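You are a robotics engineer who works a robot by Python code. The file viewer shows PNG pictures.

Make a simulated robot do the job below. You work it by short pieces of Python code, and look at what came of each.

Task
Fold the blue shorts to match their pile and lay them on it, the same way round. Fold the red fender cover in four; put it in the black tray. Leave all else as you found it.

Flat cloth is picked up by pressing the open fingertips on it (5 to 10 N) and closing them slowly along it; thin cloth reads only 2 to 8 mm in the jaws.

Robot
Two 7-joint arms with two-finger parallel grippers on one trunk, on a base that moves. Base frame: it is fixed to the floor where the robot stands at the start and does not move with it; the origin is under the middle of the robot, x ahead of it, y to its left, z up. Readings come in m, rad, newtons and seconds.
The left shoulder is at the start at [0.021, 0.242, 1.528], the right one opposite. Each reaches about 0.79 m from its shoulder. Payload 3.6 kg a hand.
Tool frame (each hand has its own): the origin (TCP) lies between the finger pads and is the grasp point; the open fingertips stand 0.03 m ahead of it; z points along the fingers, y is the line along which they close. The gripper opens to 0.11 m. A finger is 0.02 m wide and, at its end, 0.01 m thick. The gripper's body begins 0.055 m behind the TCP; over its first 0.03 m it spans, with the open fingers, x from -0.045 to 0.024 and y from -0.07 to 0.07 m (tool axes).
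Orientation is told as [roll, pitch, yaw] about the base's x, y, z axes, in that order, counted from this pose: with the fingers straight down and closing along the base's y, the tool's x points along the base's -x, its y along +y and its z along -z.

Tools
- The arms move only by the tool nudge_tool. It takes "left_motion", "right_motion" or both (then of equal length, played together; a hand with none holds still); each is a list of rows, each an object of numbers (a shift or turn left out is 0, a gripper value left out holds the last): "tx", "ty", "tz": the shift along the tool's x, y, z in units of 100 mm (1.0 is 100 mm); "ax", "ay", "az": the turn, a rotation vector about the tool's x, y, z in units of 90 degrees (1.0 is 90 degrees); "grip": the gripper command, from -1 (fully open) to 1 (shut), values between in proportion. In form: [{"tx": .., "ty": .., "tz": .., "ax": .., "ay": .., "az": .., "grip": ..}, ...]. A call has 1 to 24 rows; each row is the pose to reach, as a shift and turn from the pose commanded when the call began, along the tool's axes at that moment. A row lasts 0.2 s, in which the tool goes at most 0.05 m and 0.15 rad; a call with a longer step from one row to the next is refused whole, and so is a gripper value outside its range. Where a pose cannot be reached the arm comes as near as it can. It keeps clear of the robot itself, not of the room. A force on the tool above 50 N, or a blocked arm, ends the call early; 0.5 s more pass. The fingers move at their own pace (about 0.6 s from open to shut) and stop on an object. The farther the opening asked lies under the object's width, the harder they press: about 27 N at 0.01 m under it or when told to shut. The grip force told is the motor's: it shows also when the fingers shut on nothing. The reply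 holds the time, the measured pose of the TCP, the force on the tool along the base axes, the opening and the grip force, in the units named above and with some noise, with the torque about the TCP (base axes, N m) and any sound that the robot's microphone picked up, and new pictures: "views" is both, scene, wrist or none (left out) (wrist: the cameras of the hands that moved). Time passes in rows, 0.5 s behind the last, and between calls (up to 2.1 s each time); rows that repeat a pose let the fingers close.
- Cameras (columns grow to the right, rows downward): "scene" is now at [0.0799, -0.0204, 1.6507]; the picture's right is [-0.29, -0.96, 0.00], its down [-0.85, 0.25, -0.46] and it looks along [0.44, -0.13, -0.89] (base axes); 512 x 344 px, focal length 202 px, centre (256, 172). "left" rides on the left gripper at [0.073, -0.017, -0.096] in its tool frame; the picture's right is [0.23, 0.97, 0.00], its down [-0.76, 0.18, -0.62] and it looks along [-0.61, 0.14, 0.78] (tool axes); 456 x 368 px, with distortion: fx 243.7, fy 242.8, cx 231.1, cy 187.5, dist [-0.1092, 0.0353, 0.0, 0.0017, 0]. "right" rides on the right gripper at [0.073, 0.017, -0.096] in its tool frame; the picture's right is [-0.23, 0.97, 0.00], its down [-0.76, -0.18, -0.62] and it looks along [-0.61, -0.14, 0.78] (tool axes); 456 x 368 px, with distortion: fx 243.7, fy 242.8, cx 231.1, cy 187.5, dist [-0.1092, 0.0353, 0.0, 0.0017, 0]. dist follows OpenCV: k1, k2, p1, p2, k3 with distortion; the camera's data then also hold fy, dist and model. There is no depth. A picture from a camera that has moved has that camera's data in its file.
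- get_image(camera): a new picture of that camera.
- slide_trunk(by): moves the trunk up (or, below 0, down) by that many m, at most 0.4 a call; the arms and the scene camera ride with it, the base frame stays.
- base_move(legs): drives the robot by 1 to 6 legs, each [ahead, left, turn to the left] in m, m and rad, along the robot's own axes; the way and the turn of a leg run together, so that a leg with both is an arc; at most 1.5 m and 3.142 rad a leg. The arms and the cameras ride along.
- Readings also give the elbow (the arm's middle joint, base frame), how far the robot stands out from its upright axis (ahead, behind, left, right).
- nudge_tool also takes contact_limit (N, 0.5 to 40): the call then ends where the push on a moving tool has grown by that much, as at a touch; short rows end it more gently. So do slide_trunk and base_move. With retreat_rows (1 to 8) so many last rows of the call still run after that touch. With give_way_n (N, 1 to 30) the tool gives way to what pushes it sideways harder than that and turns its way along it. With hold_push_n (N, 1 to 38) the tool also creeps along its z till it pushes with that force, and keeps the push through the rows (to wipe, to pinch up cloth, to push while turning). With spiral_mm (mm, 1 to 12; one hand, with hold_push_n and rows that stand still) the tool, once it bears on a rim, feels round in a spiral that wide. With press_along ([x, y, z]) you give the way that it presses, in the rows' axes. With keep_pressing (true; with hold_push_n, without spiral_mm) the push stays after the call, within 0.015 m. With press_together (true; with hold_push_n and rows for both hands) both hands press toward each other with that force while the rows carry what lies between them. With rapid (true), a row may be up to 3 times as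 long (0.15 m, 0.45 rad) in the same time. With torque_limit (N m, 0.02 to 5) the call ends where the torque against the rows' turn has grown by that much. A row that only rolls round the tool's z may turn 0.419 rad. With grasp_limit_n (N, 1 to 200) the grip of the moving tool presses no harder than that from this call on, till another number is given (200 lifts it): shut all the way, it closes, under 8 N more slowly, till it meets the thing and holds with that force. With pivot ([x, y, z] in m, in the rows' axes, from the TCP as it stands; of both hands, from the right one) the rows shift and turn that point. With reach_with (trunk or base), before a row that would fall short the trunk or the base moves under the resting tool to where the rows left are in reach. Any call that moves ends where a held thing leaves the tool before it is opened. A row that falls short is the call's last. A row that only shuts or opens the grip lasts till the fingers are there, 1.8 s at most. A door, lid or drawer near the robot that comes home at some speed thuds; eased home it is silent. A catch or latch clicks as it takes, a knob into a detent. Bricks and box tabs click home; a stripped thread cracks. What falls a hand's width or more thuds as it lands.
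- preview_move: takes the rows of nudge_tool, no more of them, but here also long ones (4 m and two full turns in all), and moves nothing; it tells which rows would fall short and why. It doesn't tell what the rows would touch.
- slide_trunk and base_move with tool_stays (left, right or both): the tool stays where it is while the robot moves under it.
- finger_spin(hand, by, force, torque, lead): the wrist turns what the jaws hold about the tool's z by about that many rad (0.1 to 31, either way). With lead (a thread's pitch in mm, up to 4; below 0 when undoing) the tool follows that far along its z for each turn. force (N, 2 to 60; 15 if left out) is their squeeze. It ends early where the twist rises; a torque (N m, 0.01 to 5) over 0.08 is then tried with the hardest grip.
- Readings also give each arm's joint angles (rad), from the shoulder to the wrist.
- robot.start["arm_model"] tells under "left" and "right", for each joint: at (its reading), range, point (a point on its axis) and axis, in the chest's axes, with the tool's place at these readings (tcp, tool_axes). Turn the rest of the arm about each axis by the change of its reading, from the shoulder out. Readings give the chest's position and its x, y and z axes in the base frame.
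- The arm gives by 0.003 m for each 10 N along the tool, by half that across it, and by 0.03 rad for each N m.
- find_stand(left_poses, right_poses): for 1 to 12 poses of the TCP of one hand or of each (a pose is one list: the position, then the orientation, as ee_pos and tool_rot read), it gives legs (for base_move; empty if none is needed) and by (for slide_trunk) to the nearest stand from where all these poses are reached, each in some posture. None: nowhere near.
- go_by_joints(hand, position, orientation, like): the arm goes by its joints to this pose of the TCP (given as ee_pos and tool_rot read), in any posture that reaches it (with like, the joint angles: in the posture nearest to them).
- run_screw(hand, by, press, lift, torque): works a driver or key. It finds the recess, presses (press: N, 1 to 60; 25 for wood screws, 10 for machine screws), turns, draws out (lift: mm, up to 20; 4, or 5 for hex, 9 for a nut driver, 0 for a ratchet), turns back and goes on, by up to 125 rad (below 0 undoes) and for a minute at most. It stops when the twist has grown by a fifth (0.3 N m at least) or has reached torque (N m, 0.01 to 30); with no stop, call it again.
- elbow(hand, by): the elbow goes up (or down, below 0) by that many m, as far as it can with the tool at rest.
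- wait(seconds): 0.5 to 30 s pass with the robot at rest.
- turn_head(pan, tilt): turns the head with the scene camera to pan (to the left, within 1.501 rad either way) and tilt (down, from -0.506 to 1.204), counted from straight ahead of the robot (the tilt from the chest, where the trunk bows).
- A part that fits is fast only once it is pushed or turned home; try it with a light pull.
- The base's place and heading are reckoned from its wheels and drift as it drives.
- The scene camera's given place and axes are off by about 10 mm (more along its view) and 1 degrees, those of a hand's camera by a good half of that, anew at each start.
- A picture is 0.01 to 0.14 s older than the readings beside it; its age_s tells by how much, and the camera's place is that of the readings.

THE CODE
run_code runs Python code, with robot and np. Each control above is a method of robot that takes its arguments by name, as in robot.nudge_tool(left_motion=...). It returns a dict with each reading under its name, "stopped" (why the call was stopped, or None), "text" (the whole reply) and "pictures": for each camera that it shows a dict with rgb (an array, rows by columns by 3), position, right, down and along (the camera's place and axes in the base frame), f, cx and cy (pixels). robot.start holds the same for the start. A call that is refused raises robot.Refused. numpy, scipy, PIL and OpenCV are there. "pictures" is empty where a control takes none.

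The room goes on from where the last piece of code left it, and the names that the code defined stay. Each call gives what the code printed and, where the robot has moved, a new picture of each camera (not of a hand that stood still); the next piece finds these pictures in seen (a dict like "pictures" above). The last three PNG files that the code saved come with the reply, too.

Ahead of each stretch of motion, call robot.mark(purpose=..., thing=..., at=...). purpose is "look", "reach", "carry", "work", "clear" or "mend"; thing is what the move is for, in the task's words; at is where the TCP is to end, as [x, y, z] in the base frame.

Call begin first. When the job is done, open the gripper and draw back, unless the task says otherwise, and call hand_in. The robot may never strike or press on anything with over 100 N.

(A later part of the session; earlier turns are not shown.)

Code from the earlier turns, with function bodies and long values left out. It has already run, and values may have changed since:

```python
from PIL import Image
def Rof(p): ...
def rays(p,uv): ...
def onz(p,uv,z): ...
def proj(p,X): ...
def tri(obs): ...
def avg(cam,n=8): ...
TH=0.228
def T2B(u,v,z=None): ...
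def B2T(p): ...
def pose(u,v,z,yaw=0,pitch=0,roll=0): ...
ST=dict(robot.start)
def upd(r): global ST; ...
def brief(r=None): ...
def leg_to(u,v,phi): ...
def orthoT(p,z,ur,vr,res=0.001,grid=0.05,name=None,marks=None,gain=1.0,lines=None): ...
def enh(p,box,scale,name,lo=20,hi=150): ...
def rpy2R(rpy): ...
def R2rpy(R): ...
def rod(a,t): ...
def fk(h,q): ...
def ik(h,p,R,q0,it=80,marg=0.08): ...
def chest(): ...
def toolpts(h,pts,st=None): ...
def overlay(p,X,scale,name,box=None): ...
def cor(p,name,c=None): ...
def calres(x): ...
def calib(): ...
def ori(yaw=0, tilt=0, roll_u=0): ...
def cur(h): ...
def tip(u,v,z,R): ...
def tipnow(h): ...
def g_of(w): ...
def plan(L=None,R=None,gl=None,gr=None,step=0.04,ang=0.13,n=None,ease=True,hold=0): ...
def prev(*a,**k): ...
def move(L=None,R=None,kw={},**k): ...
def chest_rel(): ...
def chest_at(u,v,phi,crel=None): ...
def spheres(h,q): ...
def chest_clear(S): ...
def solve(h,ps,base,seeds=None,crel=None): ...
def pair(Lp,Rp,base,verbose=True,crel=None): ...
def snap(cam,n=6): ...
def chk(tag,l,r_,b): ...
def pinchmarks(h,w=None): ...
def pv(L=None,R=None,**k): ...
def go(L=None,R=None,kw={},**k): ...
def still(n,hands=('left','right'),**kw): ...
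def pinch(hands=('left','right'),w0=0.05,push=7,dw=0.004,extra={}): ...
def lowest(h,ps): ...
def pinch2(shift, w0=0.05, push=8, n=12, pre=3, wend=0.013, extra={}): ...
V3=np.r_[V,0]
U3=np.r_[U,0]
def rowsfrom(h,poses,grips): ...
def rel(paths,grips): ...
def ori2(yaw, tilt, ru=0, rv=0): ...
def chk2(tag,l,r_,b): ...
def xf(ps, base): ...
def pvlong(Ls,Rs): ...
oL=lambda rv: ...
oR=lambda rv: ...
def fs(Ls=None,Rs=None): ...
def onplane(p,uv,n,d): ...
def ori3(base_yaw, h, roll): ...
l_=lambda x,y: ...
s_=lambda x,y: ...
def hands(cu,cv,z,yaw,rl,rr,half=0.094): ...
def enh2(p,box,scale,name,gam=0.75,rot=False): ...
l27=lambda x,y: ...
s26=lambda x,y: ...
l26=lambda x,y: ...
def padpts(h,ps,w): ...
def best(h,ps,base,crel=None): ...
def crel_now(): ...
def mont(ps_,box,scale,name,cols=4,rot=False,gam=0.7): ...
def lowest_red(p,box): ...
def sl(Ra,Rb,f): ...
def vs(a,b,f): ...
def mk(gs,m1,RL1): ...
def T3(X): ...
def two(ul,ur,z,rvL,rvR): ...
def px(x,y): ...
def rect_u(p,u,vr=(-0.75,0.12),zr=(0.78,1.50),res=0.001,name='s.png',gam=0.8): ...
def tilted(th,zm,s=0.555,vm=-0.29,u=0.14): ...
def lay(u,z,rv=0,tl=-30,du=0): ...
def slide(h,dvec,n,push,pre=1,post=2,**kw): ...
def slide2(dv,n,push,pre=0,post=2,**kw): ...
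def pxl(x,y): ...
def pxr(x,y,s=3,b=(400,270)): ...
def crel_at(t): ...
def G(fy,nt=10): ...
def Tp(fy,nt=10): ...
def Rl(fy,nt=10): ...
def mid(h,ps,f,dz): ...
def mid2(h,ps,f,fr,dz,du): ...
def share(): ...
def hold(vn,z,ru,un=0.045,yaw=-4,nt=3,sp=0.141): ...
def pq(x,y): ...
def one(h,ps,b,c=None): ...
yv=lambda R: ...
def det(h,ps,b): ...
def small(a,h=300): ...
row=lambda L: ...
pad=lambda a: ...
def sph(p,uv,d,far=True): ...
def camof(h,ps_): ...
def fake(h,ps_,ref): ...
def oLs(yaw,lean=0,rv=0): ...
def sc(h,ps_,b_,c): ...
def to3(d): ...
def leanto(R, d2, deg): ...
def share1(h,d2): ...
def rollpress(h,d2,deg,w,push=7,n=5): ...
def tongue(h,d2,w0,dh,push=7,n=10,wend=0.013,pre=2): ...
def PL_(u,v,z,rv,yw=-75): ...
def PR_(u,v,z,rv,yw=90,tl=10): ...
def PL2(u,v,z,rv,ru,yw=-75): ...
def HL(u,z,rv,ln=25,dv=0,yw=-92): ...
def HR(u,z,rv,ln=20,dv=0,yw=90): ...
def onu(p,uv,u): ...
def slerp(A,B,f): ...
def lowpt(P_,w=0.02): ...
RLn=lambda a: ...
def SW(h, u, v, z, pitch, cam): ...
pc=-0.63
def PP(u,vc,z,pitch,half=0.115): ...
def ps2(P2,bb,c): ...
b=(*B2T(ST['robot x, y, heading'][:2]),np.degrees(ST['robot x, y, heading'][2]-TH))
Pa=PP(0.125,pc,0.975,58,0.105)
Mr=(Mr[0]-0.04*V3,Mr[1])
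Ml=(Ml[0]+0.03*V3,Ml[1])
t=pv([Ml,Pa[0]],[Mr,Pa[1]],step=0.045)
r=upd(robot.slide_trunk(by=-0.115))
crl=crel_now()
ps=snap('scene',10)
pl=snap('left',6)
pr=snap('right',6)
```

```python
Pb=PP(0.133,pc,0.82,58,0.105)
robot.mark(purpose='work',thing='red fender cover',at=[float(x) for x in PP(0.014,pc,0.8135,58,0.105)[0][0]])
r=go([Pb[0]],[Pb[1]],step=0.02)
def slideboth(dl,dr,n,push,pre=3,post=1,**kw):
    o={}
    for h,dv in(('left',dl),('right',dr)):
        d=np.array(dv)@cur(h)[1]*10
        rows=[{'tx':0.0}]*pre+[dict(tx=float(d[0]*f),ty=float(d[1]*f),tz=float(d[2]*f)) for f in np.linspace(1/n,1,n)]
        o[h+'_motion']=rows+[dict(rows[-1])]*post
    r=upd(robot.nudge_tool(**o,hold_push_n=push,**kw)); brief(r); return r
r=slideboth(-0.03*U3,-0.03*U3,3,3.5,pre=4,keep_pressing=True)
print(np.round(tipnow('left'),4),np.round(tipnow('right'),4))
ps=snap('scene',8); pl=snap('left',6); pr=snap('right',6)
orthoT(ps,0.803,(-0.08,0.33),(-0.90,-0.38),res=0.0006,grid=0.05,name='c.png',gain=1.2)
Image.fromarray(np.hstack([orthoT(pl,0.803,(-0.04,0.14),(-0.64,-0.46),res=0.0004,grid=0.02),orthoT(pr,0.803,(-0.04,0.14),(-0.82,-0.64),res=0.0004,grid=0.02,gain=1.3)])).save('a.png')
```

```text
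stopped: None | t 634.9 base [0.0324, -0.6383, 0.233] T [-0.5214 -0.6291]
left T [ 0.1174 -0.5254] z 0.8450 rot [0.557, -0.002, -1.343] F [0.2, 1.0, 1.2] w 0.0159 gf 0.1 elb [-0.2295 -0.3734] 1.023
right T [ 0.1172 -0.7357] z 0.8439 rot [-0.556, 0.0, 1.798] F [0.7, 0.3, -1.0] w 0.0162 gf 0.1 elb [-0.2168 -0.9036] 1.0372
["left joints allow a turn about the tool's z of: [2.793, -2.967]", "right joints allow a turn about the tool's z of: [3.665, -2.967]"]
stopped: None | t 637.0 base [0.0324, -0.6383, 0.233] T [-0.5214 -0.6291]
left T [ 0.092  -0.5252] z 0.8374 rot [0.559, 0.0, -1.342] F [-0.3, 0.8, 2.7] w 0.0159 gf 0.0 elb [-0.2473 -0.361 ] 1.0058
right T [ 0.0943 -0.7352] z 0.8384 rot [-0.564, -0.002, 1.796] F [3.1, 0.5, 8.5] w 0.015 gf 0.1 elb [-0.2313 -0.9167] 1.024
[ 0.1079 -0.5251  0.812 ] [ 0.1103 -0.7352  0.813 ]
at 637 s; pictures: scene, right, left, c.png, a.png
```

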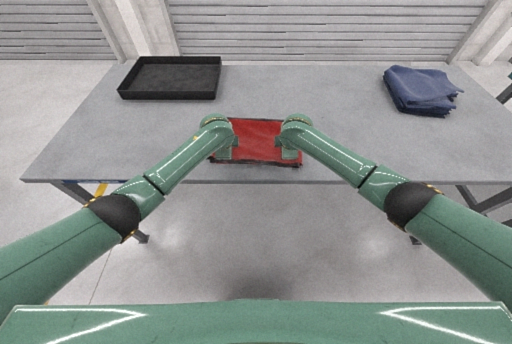

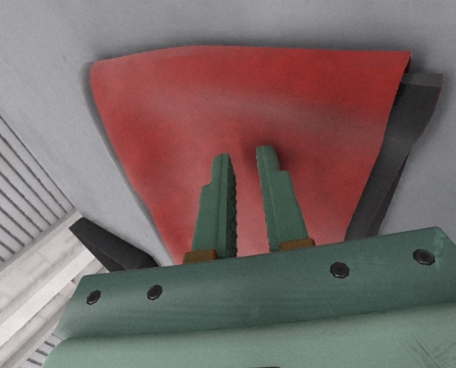

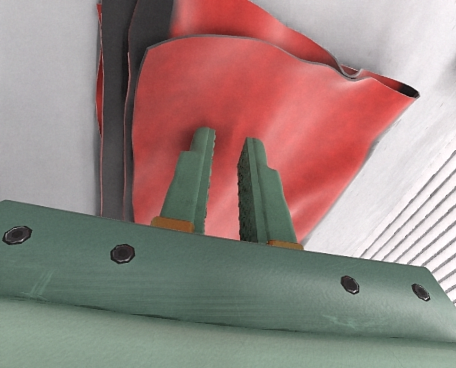

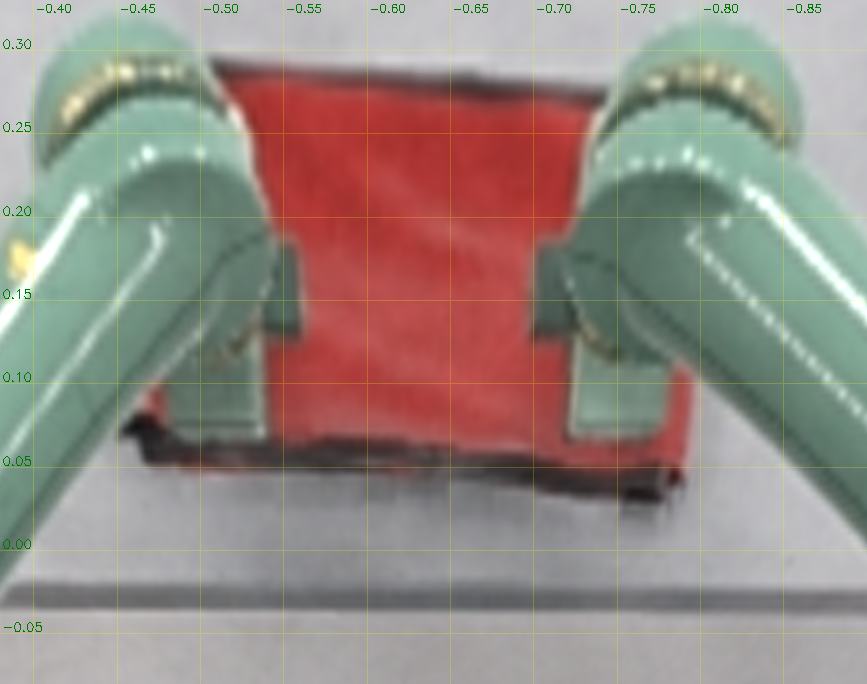

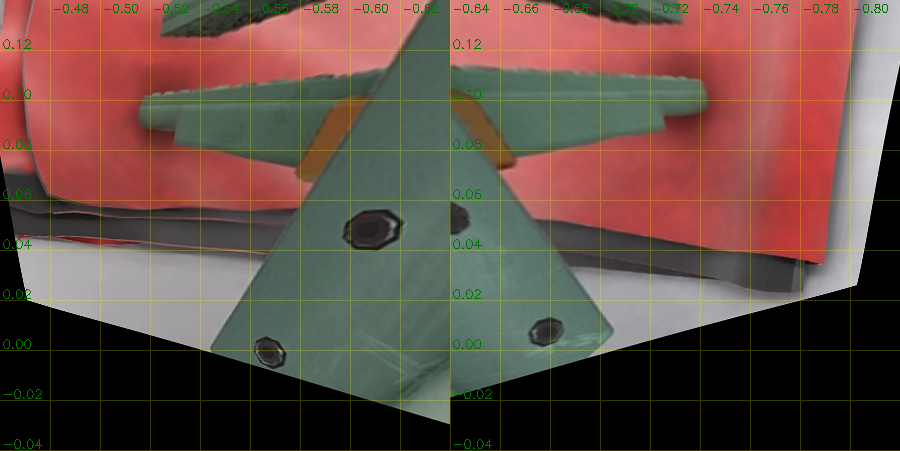

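```python
Rl_=cur('left')[1]
r=move(L=[tip(0.112,-0.525,0.819,Rl_),tip(0.128,-0.525,0.819,Rl_),tip(0.130,-0.525,0.8125,Rl_)],n=4,ease=False)
r=slideboth(-0.113*U3,-0.094*U3,9,5.0,pre=4)
print(np.round(tipnow('left'),4),np.round(tipnow('right'),4))
ps=snap('scene',8); pl=snap('left',6); pr=snap('right',6)
enh2(ps,(180,110,330,220),6,'c.png',0.7)
Image.fromarray(np.hstack([np.array(pl['rgb'])[:260],np.array(pr['rgb'])[:260]]).astype(np.uint8)).resize((1368,390)).save('a.png')
```

```text
stopped: None | t 638.1 base [0.0324, -0.6383, 0.233] T [-0.5214 -0.6291]
left T [ 0.1136 -0.5251] z 0.8378 rot [0.559, -0.002, -1.342] F [-0.1, 1.3, 1.9] w 0.0159 gf 0.2 elb [-0.2325 -0.3736] 1.0201
right T [ 0.0936 -0.735 ] z 0.8386 rot [-0.564, -0.002, 1.798] F [3.1, 0.4, 6.0] w 0.0153 gf 0.1 elb [-0.2317 -0.9177] 1.0231
["left joints allow a turn about the tool's z of: [2.793, -2.967]"]
stopped: None | t 641.2 base [0.0324, -0.6383, 0.233] T [-0.5214 -0.6291]
left T [ 0.0124 -0.526 ] z 0.8355 rot [0.585, -0.004, -1.342] F [6.4, 2.5, 29.4] w 0.012 gf 0.0 elb [-0.3029 -0.3315] 0.968
right T [ 0.0081 -0.7348] z 0.8373 rot [-0.585, -0.004, 1.8] F [5.5, 1.4, 27.8] w 0.0126 gf 0.2 elb [-0.2804 -0.9568] 0.989
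[ 0.029  -0.5261  0.8105] [ 0.0247 -0.7347  0.8123]
at 641 s; pictures: scene, right, left, c.png, a.png
```

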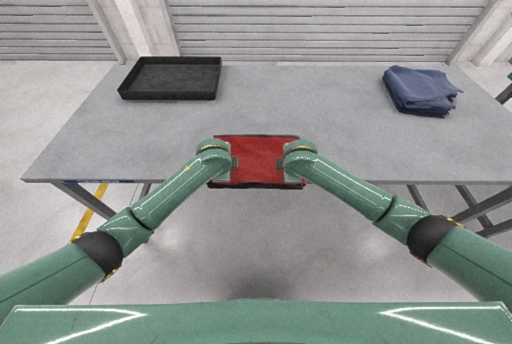

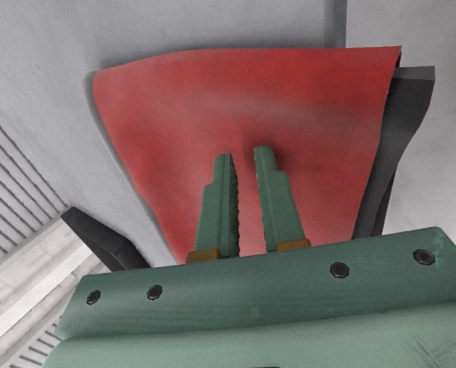

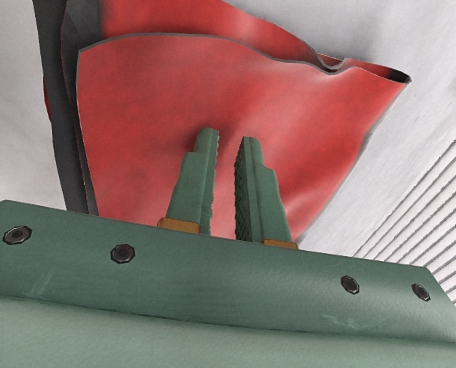

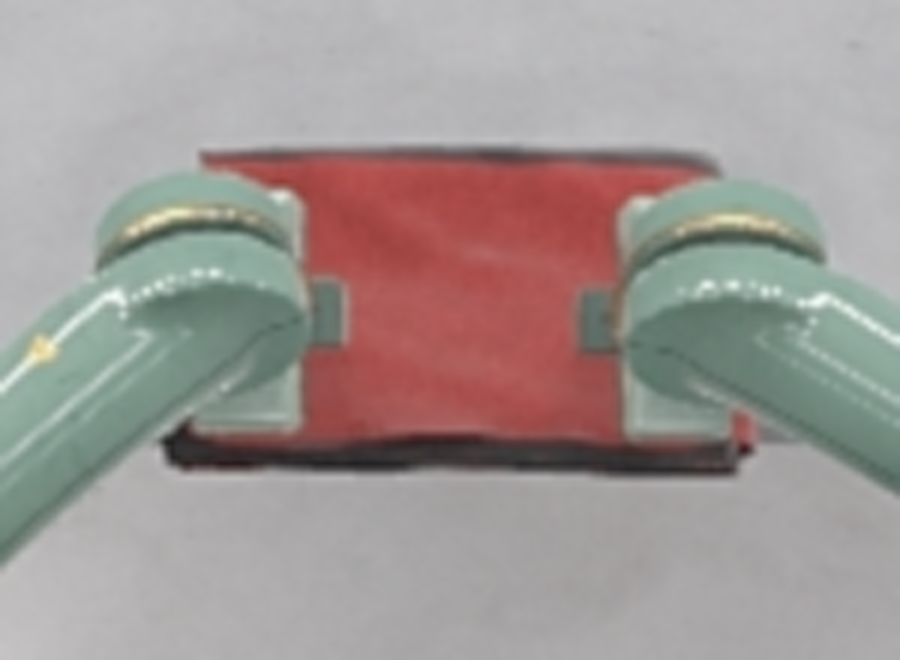

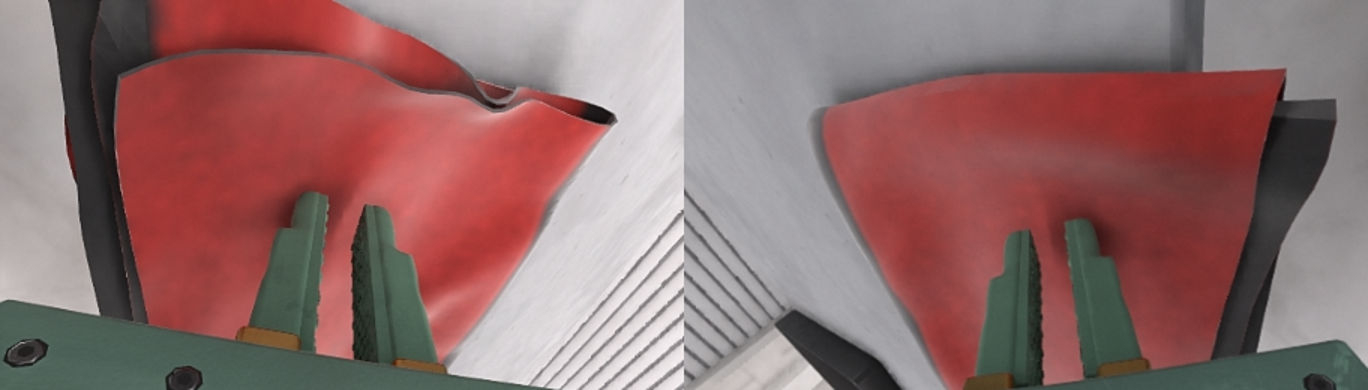

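```python
brief()
```

```text
stopped: None | t 641.2 base [0.0324, -0.6383, 0.233] T [-0.5214 -0.6291]
left T [ 0.0124 -0.526 ] z 0.8355 rot [0.585, -0.004, -1.342] F [6.4, 2.5, 29.4] w 0.012 gf 0.0 elb [-0.3029 -0.3315] 0.968
right T [ 0.0081 -0.7348] z 0.8373 rot [-0.585, -0.004, 1.8] F [5.5, 1.4, 27.8] w 0.0126 gf 0.2 elb [-0.2804 -0.9568] 0.989
at 641 s; pictures: none, as the robot has not moved
```

```python
ps_=snap('scene',6); pl=snap('left',6); pr=snap('right',6)
orthoT(ps_,0.805,(-0.15,0.3),(-0.9,-0.35),res=0.0007,name='o1.png',gain=1.2)
enh2(pl,(0,0,456,368),2,'l.png'); enh2(pr,(0,0,456,368),2,'r.png')
```

```text
at 641 s; pictures: o1.png, l.png, r.png
```

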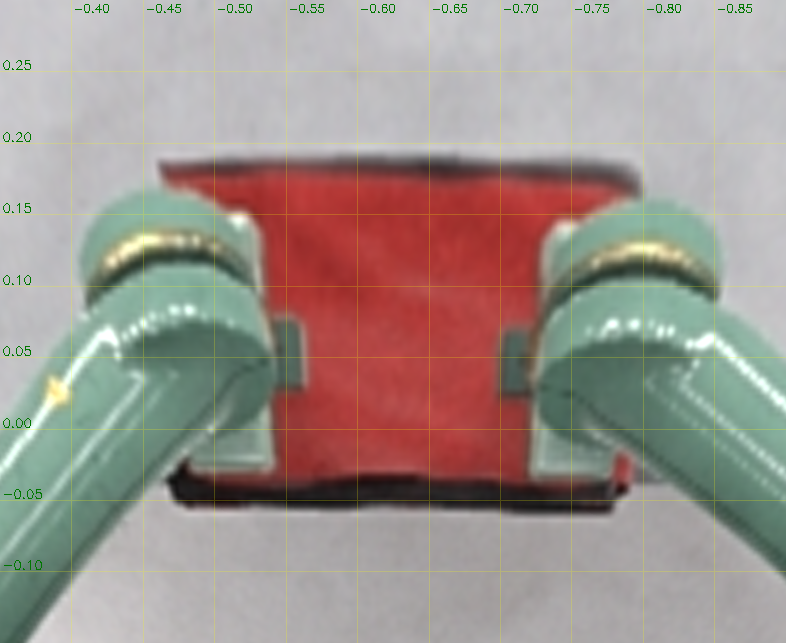

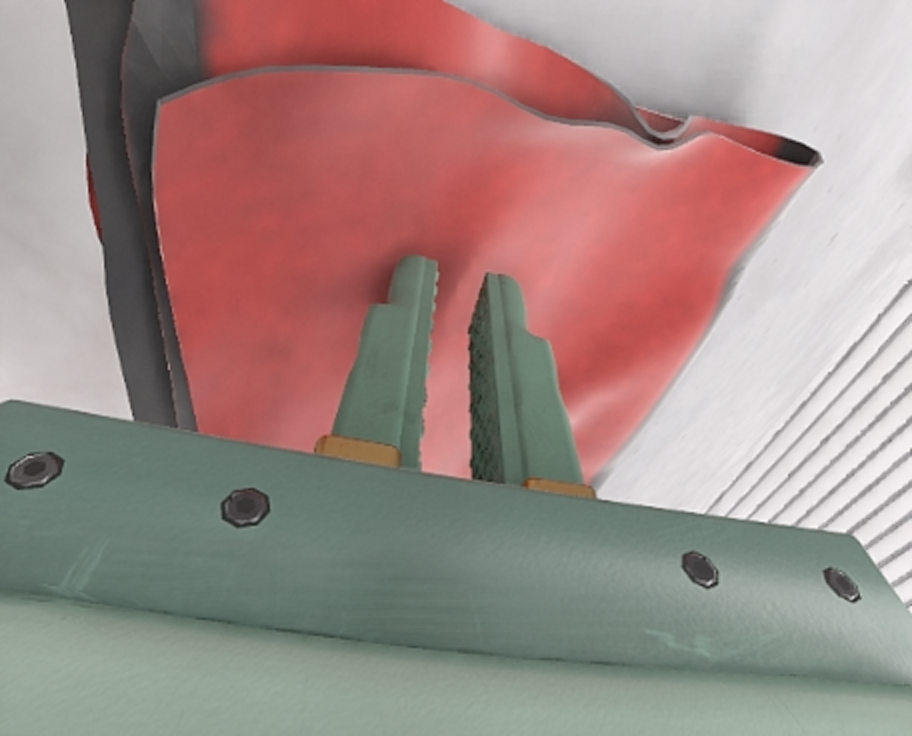

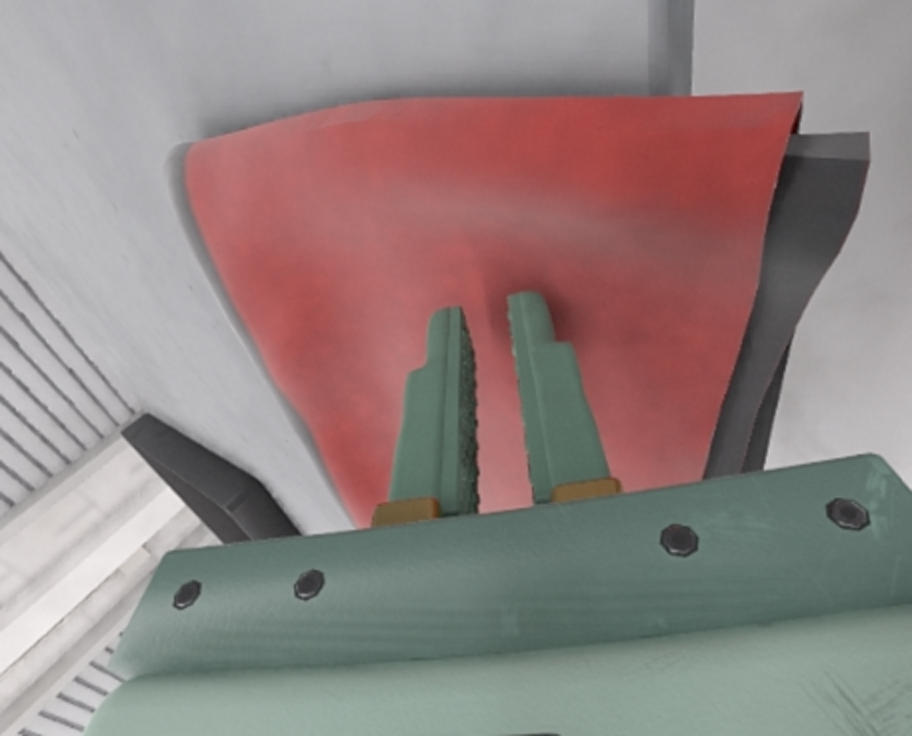

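```python
def show(p,pts,z):
    for q in pts:
        X=onz(p,np.array(q)/2,z); print(q,z,np.round(B2T(X),4))
print('right: table edge'); show(pr,[(692,10),(692,85),(648,10),(650,85)],0.799)
print('right: top layer edge'); 
for z in (0.805,0.812): show(pr,[(802,93),(775,200),(750,300),(708,470)],z)
print('right: lower'); 
for z in (0.79,0.80): show(pr,[(868,135),(850,240),(800,320),(765,465)],z)
print('left: top'); 
for z in (0.805,0.812): show(pl,[(160,102),(160,250),(195,425)],z)
print('left: others')
for z in (0.79,0.80): show(pl,[(125,70),(150,300),(175,425),(72,5),(100,240),(133,420)],z)
print(pr['position'],B2T(pr['position']))
```

```text
right: table edge
(692, 10) 0.799 [-0.0275 -0.8064]
(692, 85) 0.799 [-0.0279 -0.7934]
(648, 10) 0.799 [-0.0195 -0.8077]
(650, 85) 0.799 [-0.0196 -0.7942]
right: top layer edge
(802, 93) 0.805 [-0.0475 -0.7917]
(775, 200) 0.805 [-0.0457 -0.7723]
(750, 300) 0.805 [-0.0436 -0.7487]
(708, 470) 0.805 [-0.0396 -0.6864]
(802, 93) 0.812 [-0.0478 -0.7932]
(775, 200) 0.812 [-0.0461 -0.7751]
(750, 300) 0.812 [-0.0442 -0.7531]
(708, 470) 0.812 [-0.0404 -0.6948]
right: lower
(868, 135) 0.79 [-0.0592 -0.7798]
(850, 240) 0.79 [-0.0607 -0.7576]
(800, 320) 0.79 [-0.0546 -0.7352]
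(765, 465) 0.79 [-0.0546 -0.6784]
(868, 135) 0.8 [-0.0586 -0.7827]
(850, 240) 0.8 [-0.06   -0.7624]
(800, 320) 0.8 [-0.0544 -0.7418]
(765, 465) 0.8 [-0.0545 -0.6896]
left: top
(160, 102) 0.805 [-0.0409 -0.4819]
(160, 250) 0.805 [-0.0438 -0.509 ]
(195, 425) 0.805 [-0.0421 -0.5593]
(160, 102) 0.812 [-0.0416 -0.4802]
(160, 250) 0.812 [-0.0443 -0.5054]
(195, 425) 0.812 [-0.0427 -0.552 ]
left: others
(125, 70) 0.79 [-0.0447 -0.4806]
(150, 300) 0.79 [-0.0466 -0.5297]
(175, 425) 0.79 [-0.0463 -0.573 ]
(72, 5) 0.79 [-0.0506 -0.472 ]
(100, 240) 0.79 [-0.0541 -0.5136]
(133, 420) 0.79 [-0.0564 -0.5674]
(125, 70) 0.8 [-0.0451 -0.4786]
(150, 300) 0.8 [-0.0469 -0.5233]
(175, 425) 0.8 [-0.0466 -0.5628]
(72, 5) 0.8 [-0.0506 -0.4708]
(100, 240) 0.8 [-0.0537 -0.5087]
(133, 420) 0.8 [-0.0559 -0.5577]
[ 0.5312 -0.7137  0.9121] [-0.0526 -0.8153]
at 641 s; pictures: none, as the robot has not moved
```

```python
robot.mark(purpose='work',thing='red fender cover',at=[float(x) for x in cur('left')[0]-0.014*U3])
ds=[(0.0,0.004),(-0.005,0.0045),(-0.010,0.0045),(-0.015,0.0045),(-0.015,0.0045)]
o={}
for h in('left','right'):
    R=cur(h)[1]; rows=[]
    for du,dz in ds:
        d=(du*U3+np.array([0,0,dz]))@R*10
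        rows.append(dict(tx=float(d[0]),ty=float(d[1]),tz=float(d[2])))
    o[h+'_motion']=rows
r=upd(robot.nudge_tool(**o)); brief(r)
print(tipnow('left'),tipnow('right'))
pl=snap('left',4); pr=snap('right',4)
enh2(pl,(0,0,456,368),2,'l.png'); enh2(pr,(0,0,456,368),2,'r.png')
```

```text
stopped: None | t 642.6 base [0.0324, -0.6383, 0.233] T [-0.5214 -0.6291]
left T [-0.0032 -0.525 ] z 0.8360 rot [0.574, -0.002, -1.342] F [4.6, 2.1, 19.3] w 0.0135 gf 0.0 elb [-0.3128 -0.3263] 0.962
right T [-0.0076 -0.7353] z 0.8377 rot [-0.574, -0.002, 1.799] F [4.3, 1.5, 16.8] w 0.0141 gf 0.1 elb [-0.2889 -0.9621] 0.9849
[ 0.013  -0.5251  0.8108] [ 0.0087 -0.7352  0.8125]
at 644 s; pictures: scene, right, left, l.png, r.png
```

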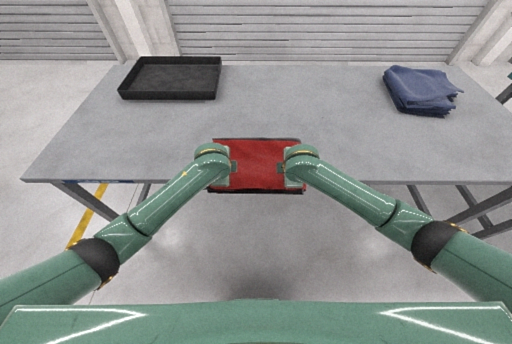

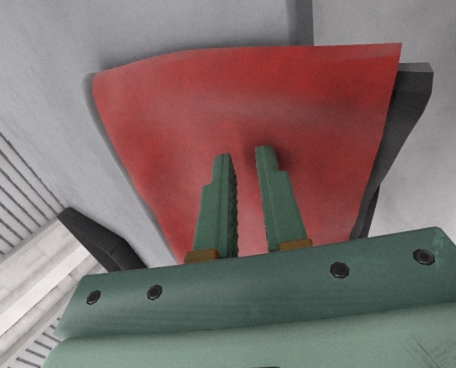

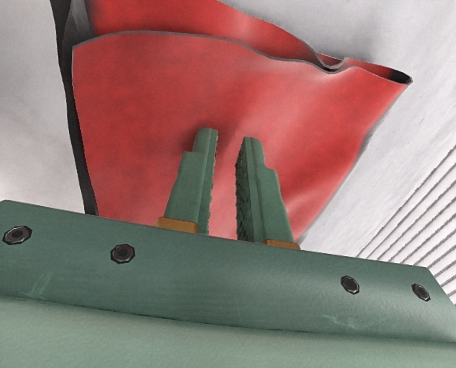

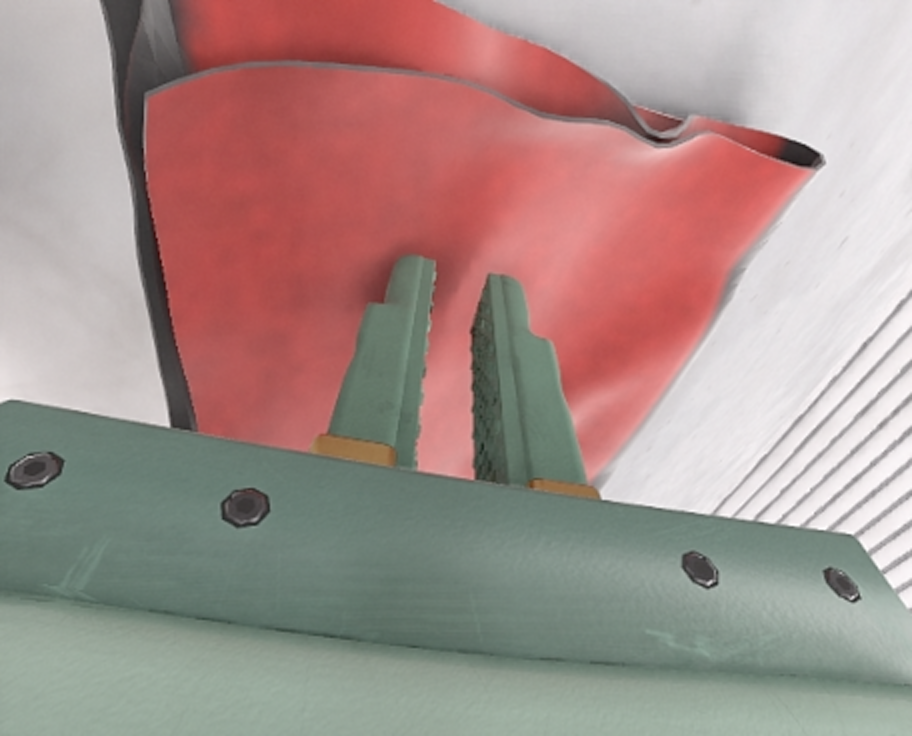

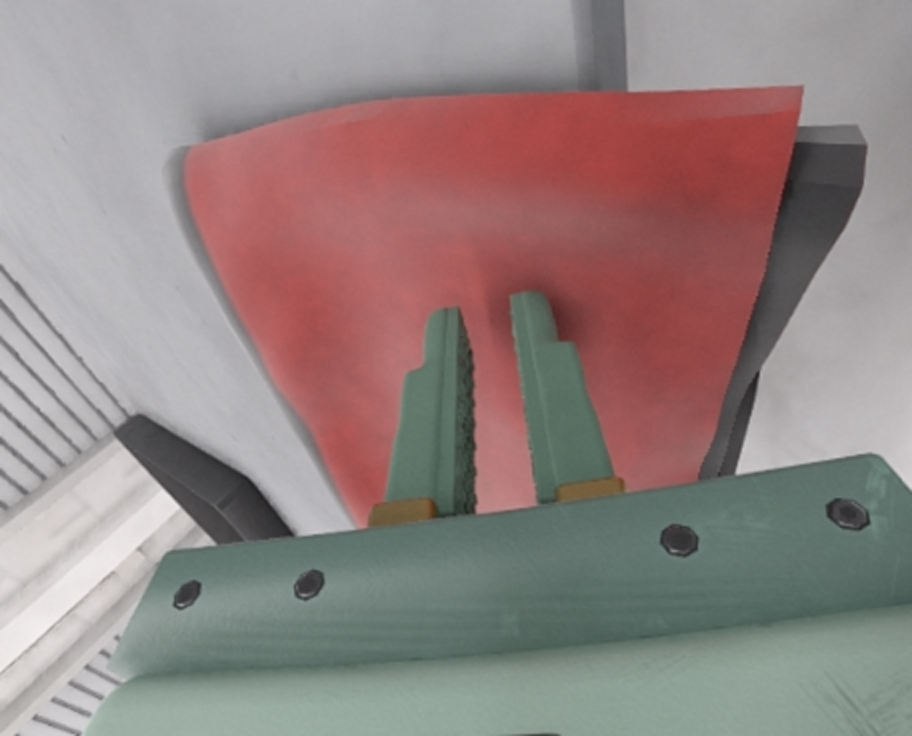

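```python
b=(*B2T(ST['robot x, y, heading'][:2]),np.degrees(ST['robot x, y, heading'][2]-TH)); crl=crel_now(); print(b)
pc=-0.63; hf=0.107
way=[(0.008,0.852,56),(-0.05,0.88,44),(-0.112,0.85,30),(-0.118,0.812,23)]
for w in way+[(-0.03,0.795,22),(-0.03,0.806,22),(-0.03,0.9,22),(0.0,1.07,20)]:
    P=PP(w[0],pc,w[1],w[2],hf); print(w,det('left',P[0],b),det('right',P[1],b),lowpt(P[0],0.09))
Ls=[PP(w[0],pc,w[1],w[2],hf)[0] for w in way]; Rs=[PP(w[0],pc,w[1],w[2],hf)[1] for w in way]
o=plan(Ls,Rs); print(len(o['left_motion'])); print(robot.preview_move(**o)['text'])
```

```text
(np.float64(-0.5213759311547316), np.float64(-0.6291044163116137), np.float64(0.2864788975654119))
(0.008, 0.852, 56) (np.float64(0.115), np.float64(0.74), np.float64(0.185)) (np.float64(0.116), np.float64(0.73), np.float64(0.185)) (0.883, 0.8212)
(-0.05, 0.88, 44) (np.float64(0.131), np.float64(0.42), np.float64(0.189)) (np.float64(0.132), np.float64(0.41), np.float64(0.189)) (0.889, 0.8404)
(-0.112, 0.85, 30) (np.float64(0.05), np.float64(0.39), np.float64(0.116)) (np.float64(0.05), np.float64(0.38), np.float64(0.116)) (0.832, 0.8024)
(-0.118, 0.812, 23) (np.float64(0.039), np.float64(0.57), np.float64(0.055)) (np.float64(0.038), np.float64(0.57), np.float64(0.055)) (0.781, 0.7614)
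(-0.03, 0.795, 22) (np.float64(0.111), np.float64(0.77), np.float64(0.034)) (np.float64(0.106), np.float64(0.39), np.float64(0.034)) (0.762, 0.744)
(-0.03, 0.806, 22) (np.float64(0.113), np.float64(0.78), np.float64(0.045)) (np.float64(0.108), np.float64(0.39), np.float64(0.045)) (0.773, 0.755)
(-0.03, 0.9, 22) (np.float64(0.116), np.float64(0.48), np.float64(0.139)) (np.float64(0.115), np.float64(0.47), np.float64(0.139)) (0.867, 0.849)
(0.0, 1.07, 20) (np.float64(0.126), np.float64(0.23), np.float64(0.302)) (np.float64(0.125), np.float64(0.23), np.float64(0.292)) (1.033, 1.0183)
7
every row is in reach
at 644 s; pictures: scene
```

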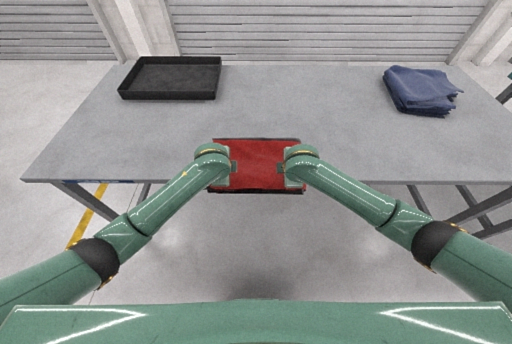

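```python
way=[(0.008,0.858,56),(-0.05,0.888,44),(-0.112,0.858,30),(-0.118,0.818,23)]
Ls=[PP(w[0],pc,w[1],w[2],hf)[0] for w in way]; Rs=[PP(w[0],pc,w[1],w[2],hf)[1] for w in way]
o=plan(Ls,Rs,n=9)
for k in o:
    for i,row in enumerate(o[k]):
        if i>=2: row['grip']=g_of(0.09 if i>=3 else 0.05)
t=robot.preview_move(**o)['text']; print(t)
if 'every row' in t:
    robot.mark(purpose='reach',thing='red fender cover',at=[float(x) for x in Ls[-1][0]])
    r=upd(robot.nudge_tool(**o)); brief(r)
    print(tipnow('left'),tipnow('right'))
    pl=snap('left',5); pr=snap('right',5); ps_=snap('scene',5)
    enh2(pl,(0,0,456,368),2,'l.png'); enh2(pr,(0,0,456,368),2,'r.png')
    orthoT(ps_,0.805,(-0.15,0.3),(-0.9,-0.35),res=0.0007,name='o1.png',gain=1.2)
```

```text
every row is in reach
stopped: None | t 646.9 base [0.0323, -0.6383, 0.233] T [-0.5215 -0.6291]
left T [-0.1465 -0.5218] z 0.8214 rot [1.154, 0.005, -1.342] F [0.1, 2.2, 3.4] w 0.09 gf 0.0 elb [-0.4319 -0.2595] 0.9462
right T [-0.1468 -0.7374] z 0.8227 rot [-1.152, 0.0, 1.805] F [1.9, 0.1, -1.5] w 0.0897 gf 0.0 elb [-0.3921 -1.013 ] 0.9591
[-0.1191 -0.5217  0.8093] [-0.1193 -0.7372  0.8105]
at 647 s; pictures: scene, right, left, l.png, r.png, o1.png
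```

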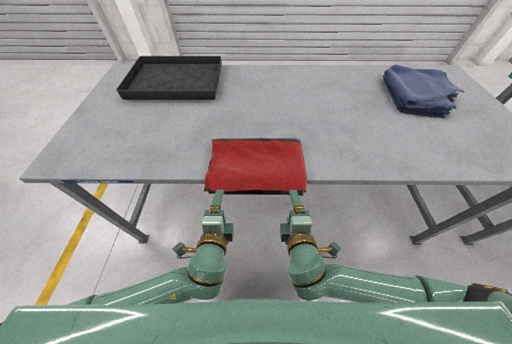

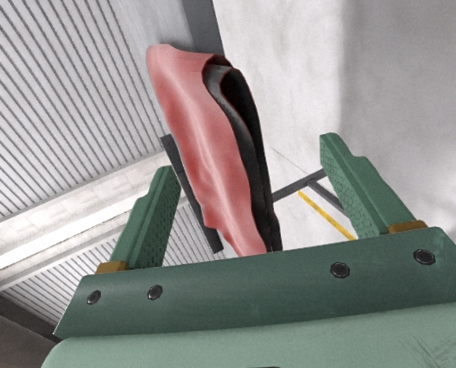

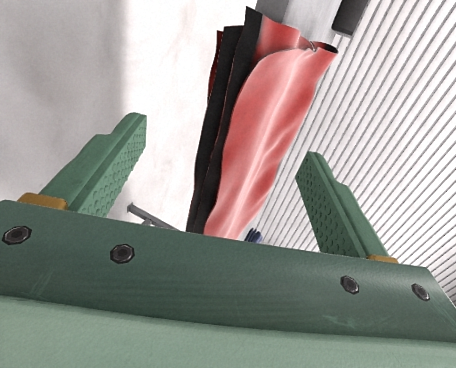

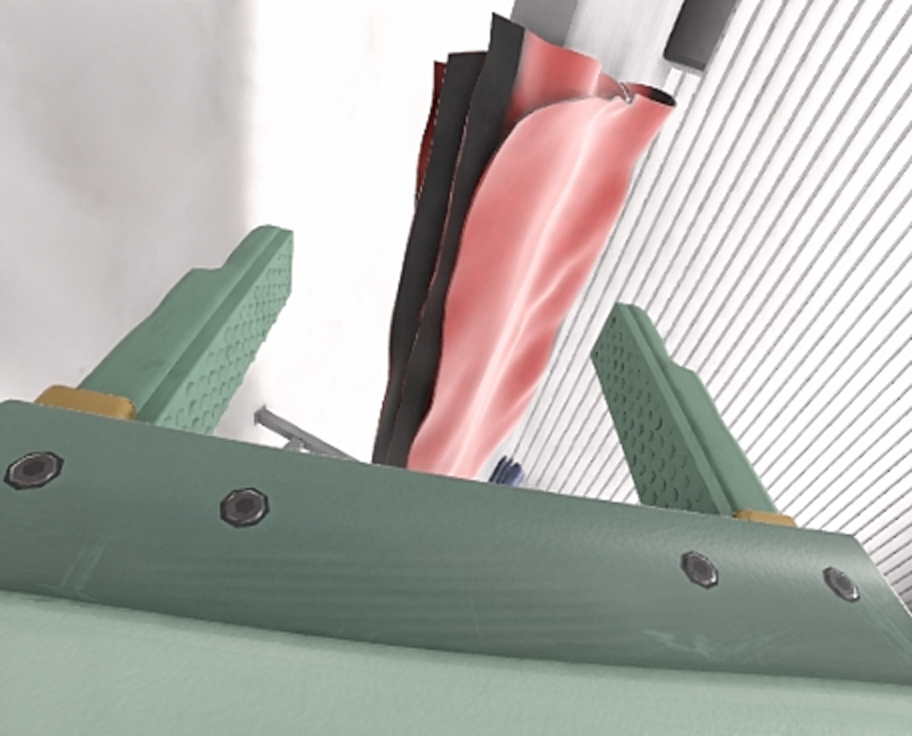

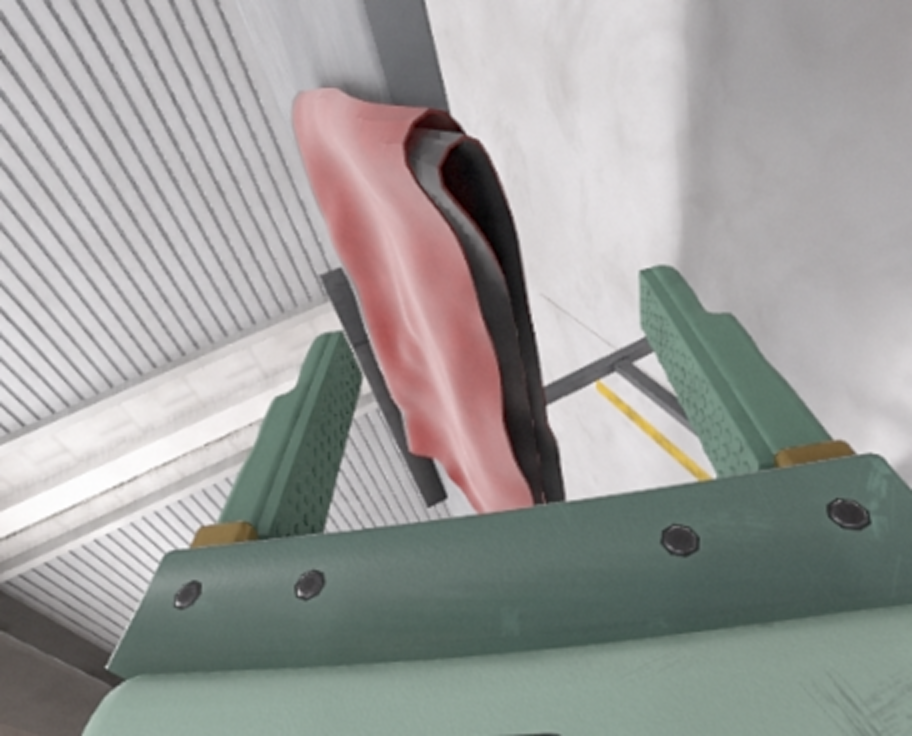

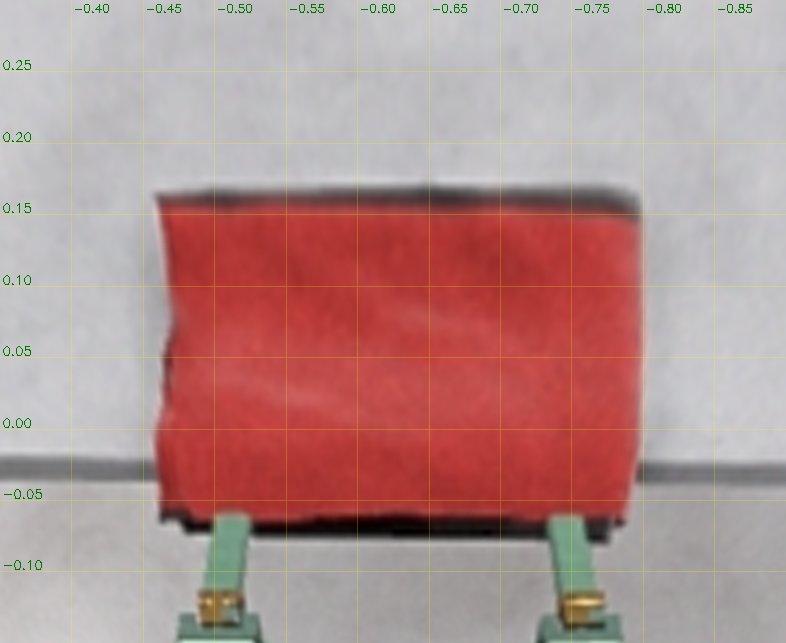

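```python
def onu(p,uv,u):
    r=rays(p,np.array(uv)/2)[0]; o=np.array(p['position']); uo=B2T(o)[0]
    X=o+r*((u-uo)/(r@U3)); return np.round(np.r_[B2T(X),X[2]],4)
print('left')
for nm,u,pts in (('top',-0.057,[(500,150),(470,210),(447,290),(440,380),(410,465)]),('2',-0.06,[(492,15),(470,100),(445,220),(420,320),(395,440)]),('3',-0.068,[(448,55),(430,180),(405,250),(388,370),(375,460)]),('4',-0.066,[(435,62),(418,170)])):
    for q in pts: print(nm,q,onu(pl,q,u))
print('right')
for nm,u,pts in (('top',-0.058,[(412,130),(407,160),(460,250),(490,330),(505,430),(532,500)]),('23',-0.072,[(442,170),(470,215),(510,290),(530,400),(545,500)]),('4',-0.07,[(475,142),(505,200),(530,320),(548,420),(562,500)])):
    for q in pts: print(nm,q,onu(pr,q,u))
print(B2T(pl['position']),pl['position'][2])
```

```text
left
top (500, 150) [-0.057  -0.4944  0.7911]
top (470, 210) [-0.057  -0.5197  0.7856]
top (447, 290) [-0.057  -0.557   0.7844]
top (440, 380) [-0.057  -0.6053  0.792 ]
top (410, 465) [-0.057  -0.6741  0.7877]
2 (492, 15) [-0.06   -0.4546  0.7774]
2 (470, 100) [-0.06   -0.4811  0.7766]
2 (445, 220) [-0.06   -0.5261  0.7775]
2 (420, 320) [-0.06   -0.5754  0.7762]
2 (395, 440) [-0.06   -0.657   0.7765]
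3 (448, 55) [-0.068  -0.4688  0.7687]
3 (430, 180) [-0.068  -0.5104  0.7713]
3 (405, 250) [-0.068  -0.5412  0.7664]
3 (388, 370) [-0.068  -0.6046  0.7685]
3 (375, 460) [-0.068  -0.6712  0.7702]
4 (435, 62) [-0.066  -0.4721  0.7635]
4 (418, 170) [-0.066  -0.509   0.7648]
right
top (412, 130) [-0.058  -0.7864  0.8013]
top (407, 160) [-0.058  -0.7772  0.806 ]
top (460, 250) [-0.058  -0.7364  0.7947]
top (490, 330) [-0.058  -0.6934  0.7899]
top (505, 430) [-0.058  -0.6287  0.7944]
top (532, 500) [-0.058  -0.5593  0.7878]
23 (442, 170) [-0.072  -0.7733  0.7986]
23 (470, 215) [-0.072  -0.7543  0.7922]
23 (510, 290) [-0.072  -0.7176  0.7822]
23 (530, 400) [-0.072  -0.6547  0.7826]
23 (545, 500) [-0.072  -0.5732  0.7848]
4 (475, 142) [-0.07   -0.7781  0.7837]
4 (505, 200) [-0.07   -0.7542  0.7764]
4 (530, 320) [-0.07   -0.6978  0.7746]
4 (548, 420) [-0.07   -0.6335  0.7737]
4 (562, 500) [-0.07   -0.5615  0.7728]
[-0.236  -0.4539] 0.8458257264189226
at 647 s; pictures: none, as the robot has not moved
```

```python
print('table edge z by right cam',[onu(pr,q,-0.021) for q in[(362,0),(388,95),(428,0),(447,108)]])
print('table edge z by left cam',[onu(pl,q,-0.021) for q in[(578,0),(565,42),(518,0),(512,18)]])
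def low2c(u,z,w,p):
    a=np.radians(p); return u+w/2*np.sin(a),z+w/2*np.cos(a)
PT=20
way=[(-0.092,0.793,21.5),(-0.05,0.788,PT),(*low2c(-0.021,0.741,0.10,PT),PT)]
print(way)
Ls=[PP(w[0],pc,w[1],w[2],hf)[0] for w in way]; Rs=[PP(w[0],pc,w[1],w[2],hf)[1] for w in way]
robot.mark(purpose='reach',thing='red fender cover',at=[float(x) for x in Ls[-1][0]])
r=go(Ls,Rs,gl=0.10,gr=0.10,n=7)
print(tipnow('left'),tipnow('right'))
pl=snap('left',5); pr=snap('right',5)
enh2(pl,(0,0,456,368),2,'l.png'); enh2(pr,(0,0,456,368),2,'r.png')
```

```text
table edge z by right cam [array([-0.021 , -0.8296,  0.7963]), array([-0.021 , -0.7957,  0.7966]), array([-0.021 , -0.824 ,  0.7707]), array([-0.021 , -0.7838,  0.7729])]
table edge z by left cam [array([-0.021 , -0.4425,  0.7937]), array([-0.021 , -0.4565,  0.7937]), array([-0.021 , -0.4476,  0.7712]), array([-0.021 , -0.4538,  0.7706])]
[(-0.092, 0.793, 21.5), (-0.05, 0.788, 20), (np.float64(-0.003898992833716565), np.float64(0.7879846310392954), 20)]
stopped: None | t 648.9 base [0.0324, -0.6383, 0.233] T [-0.5214 -0.6291]
left T [-0.0312 -0.5241] z 0.7988 rot [1.222, 0.0, -1.346] F [0.0, 2.3, 3.2] w 0.0999 gf 0.0 elb [-0.3582 -0.2911] 0.952
right T [-0.0312 -0.7373] z 0.7987 rot [-1.223, 0.002, 1.792] F [1.8, -0.1, -1.4] w 0.0996 gf 0.1 elb [-0.3288 -0.9784] 0.9671
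["left joints allow a turn about the tool's z of: [4.538, -2.793]", "right joints allow a turn about the tool's z of: [3.316, -4.538]"]
[-0.003  -0.5242  0.7885] [-0.003  -0.7375  0.7885]
at 649 s; pictures: scene, right, left, l.png, r.png
```

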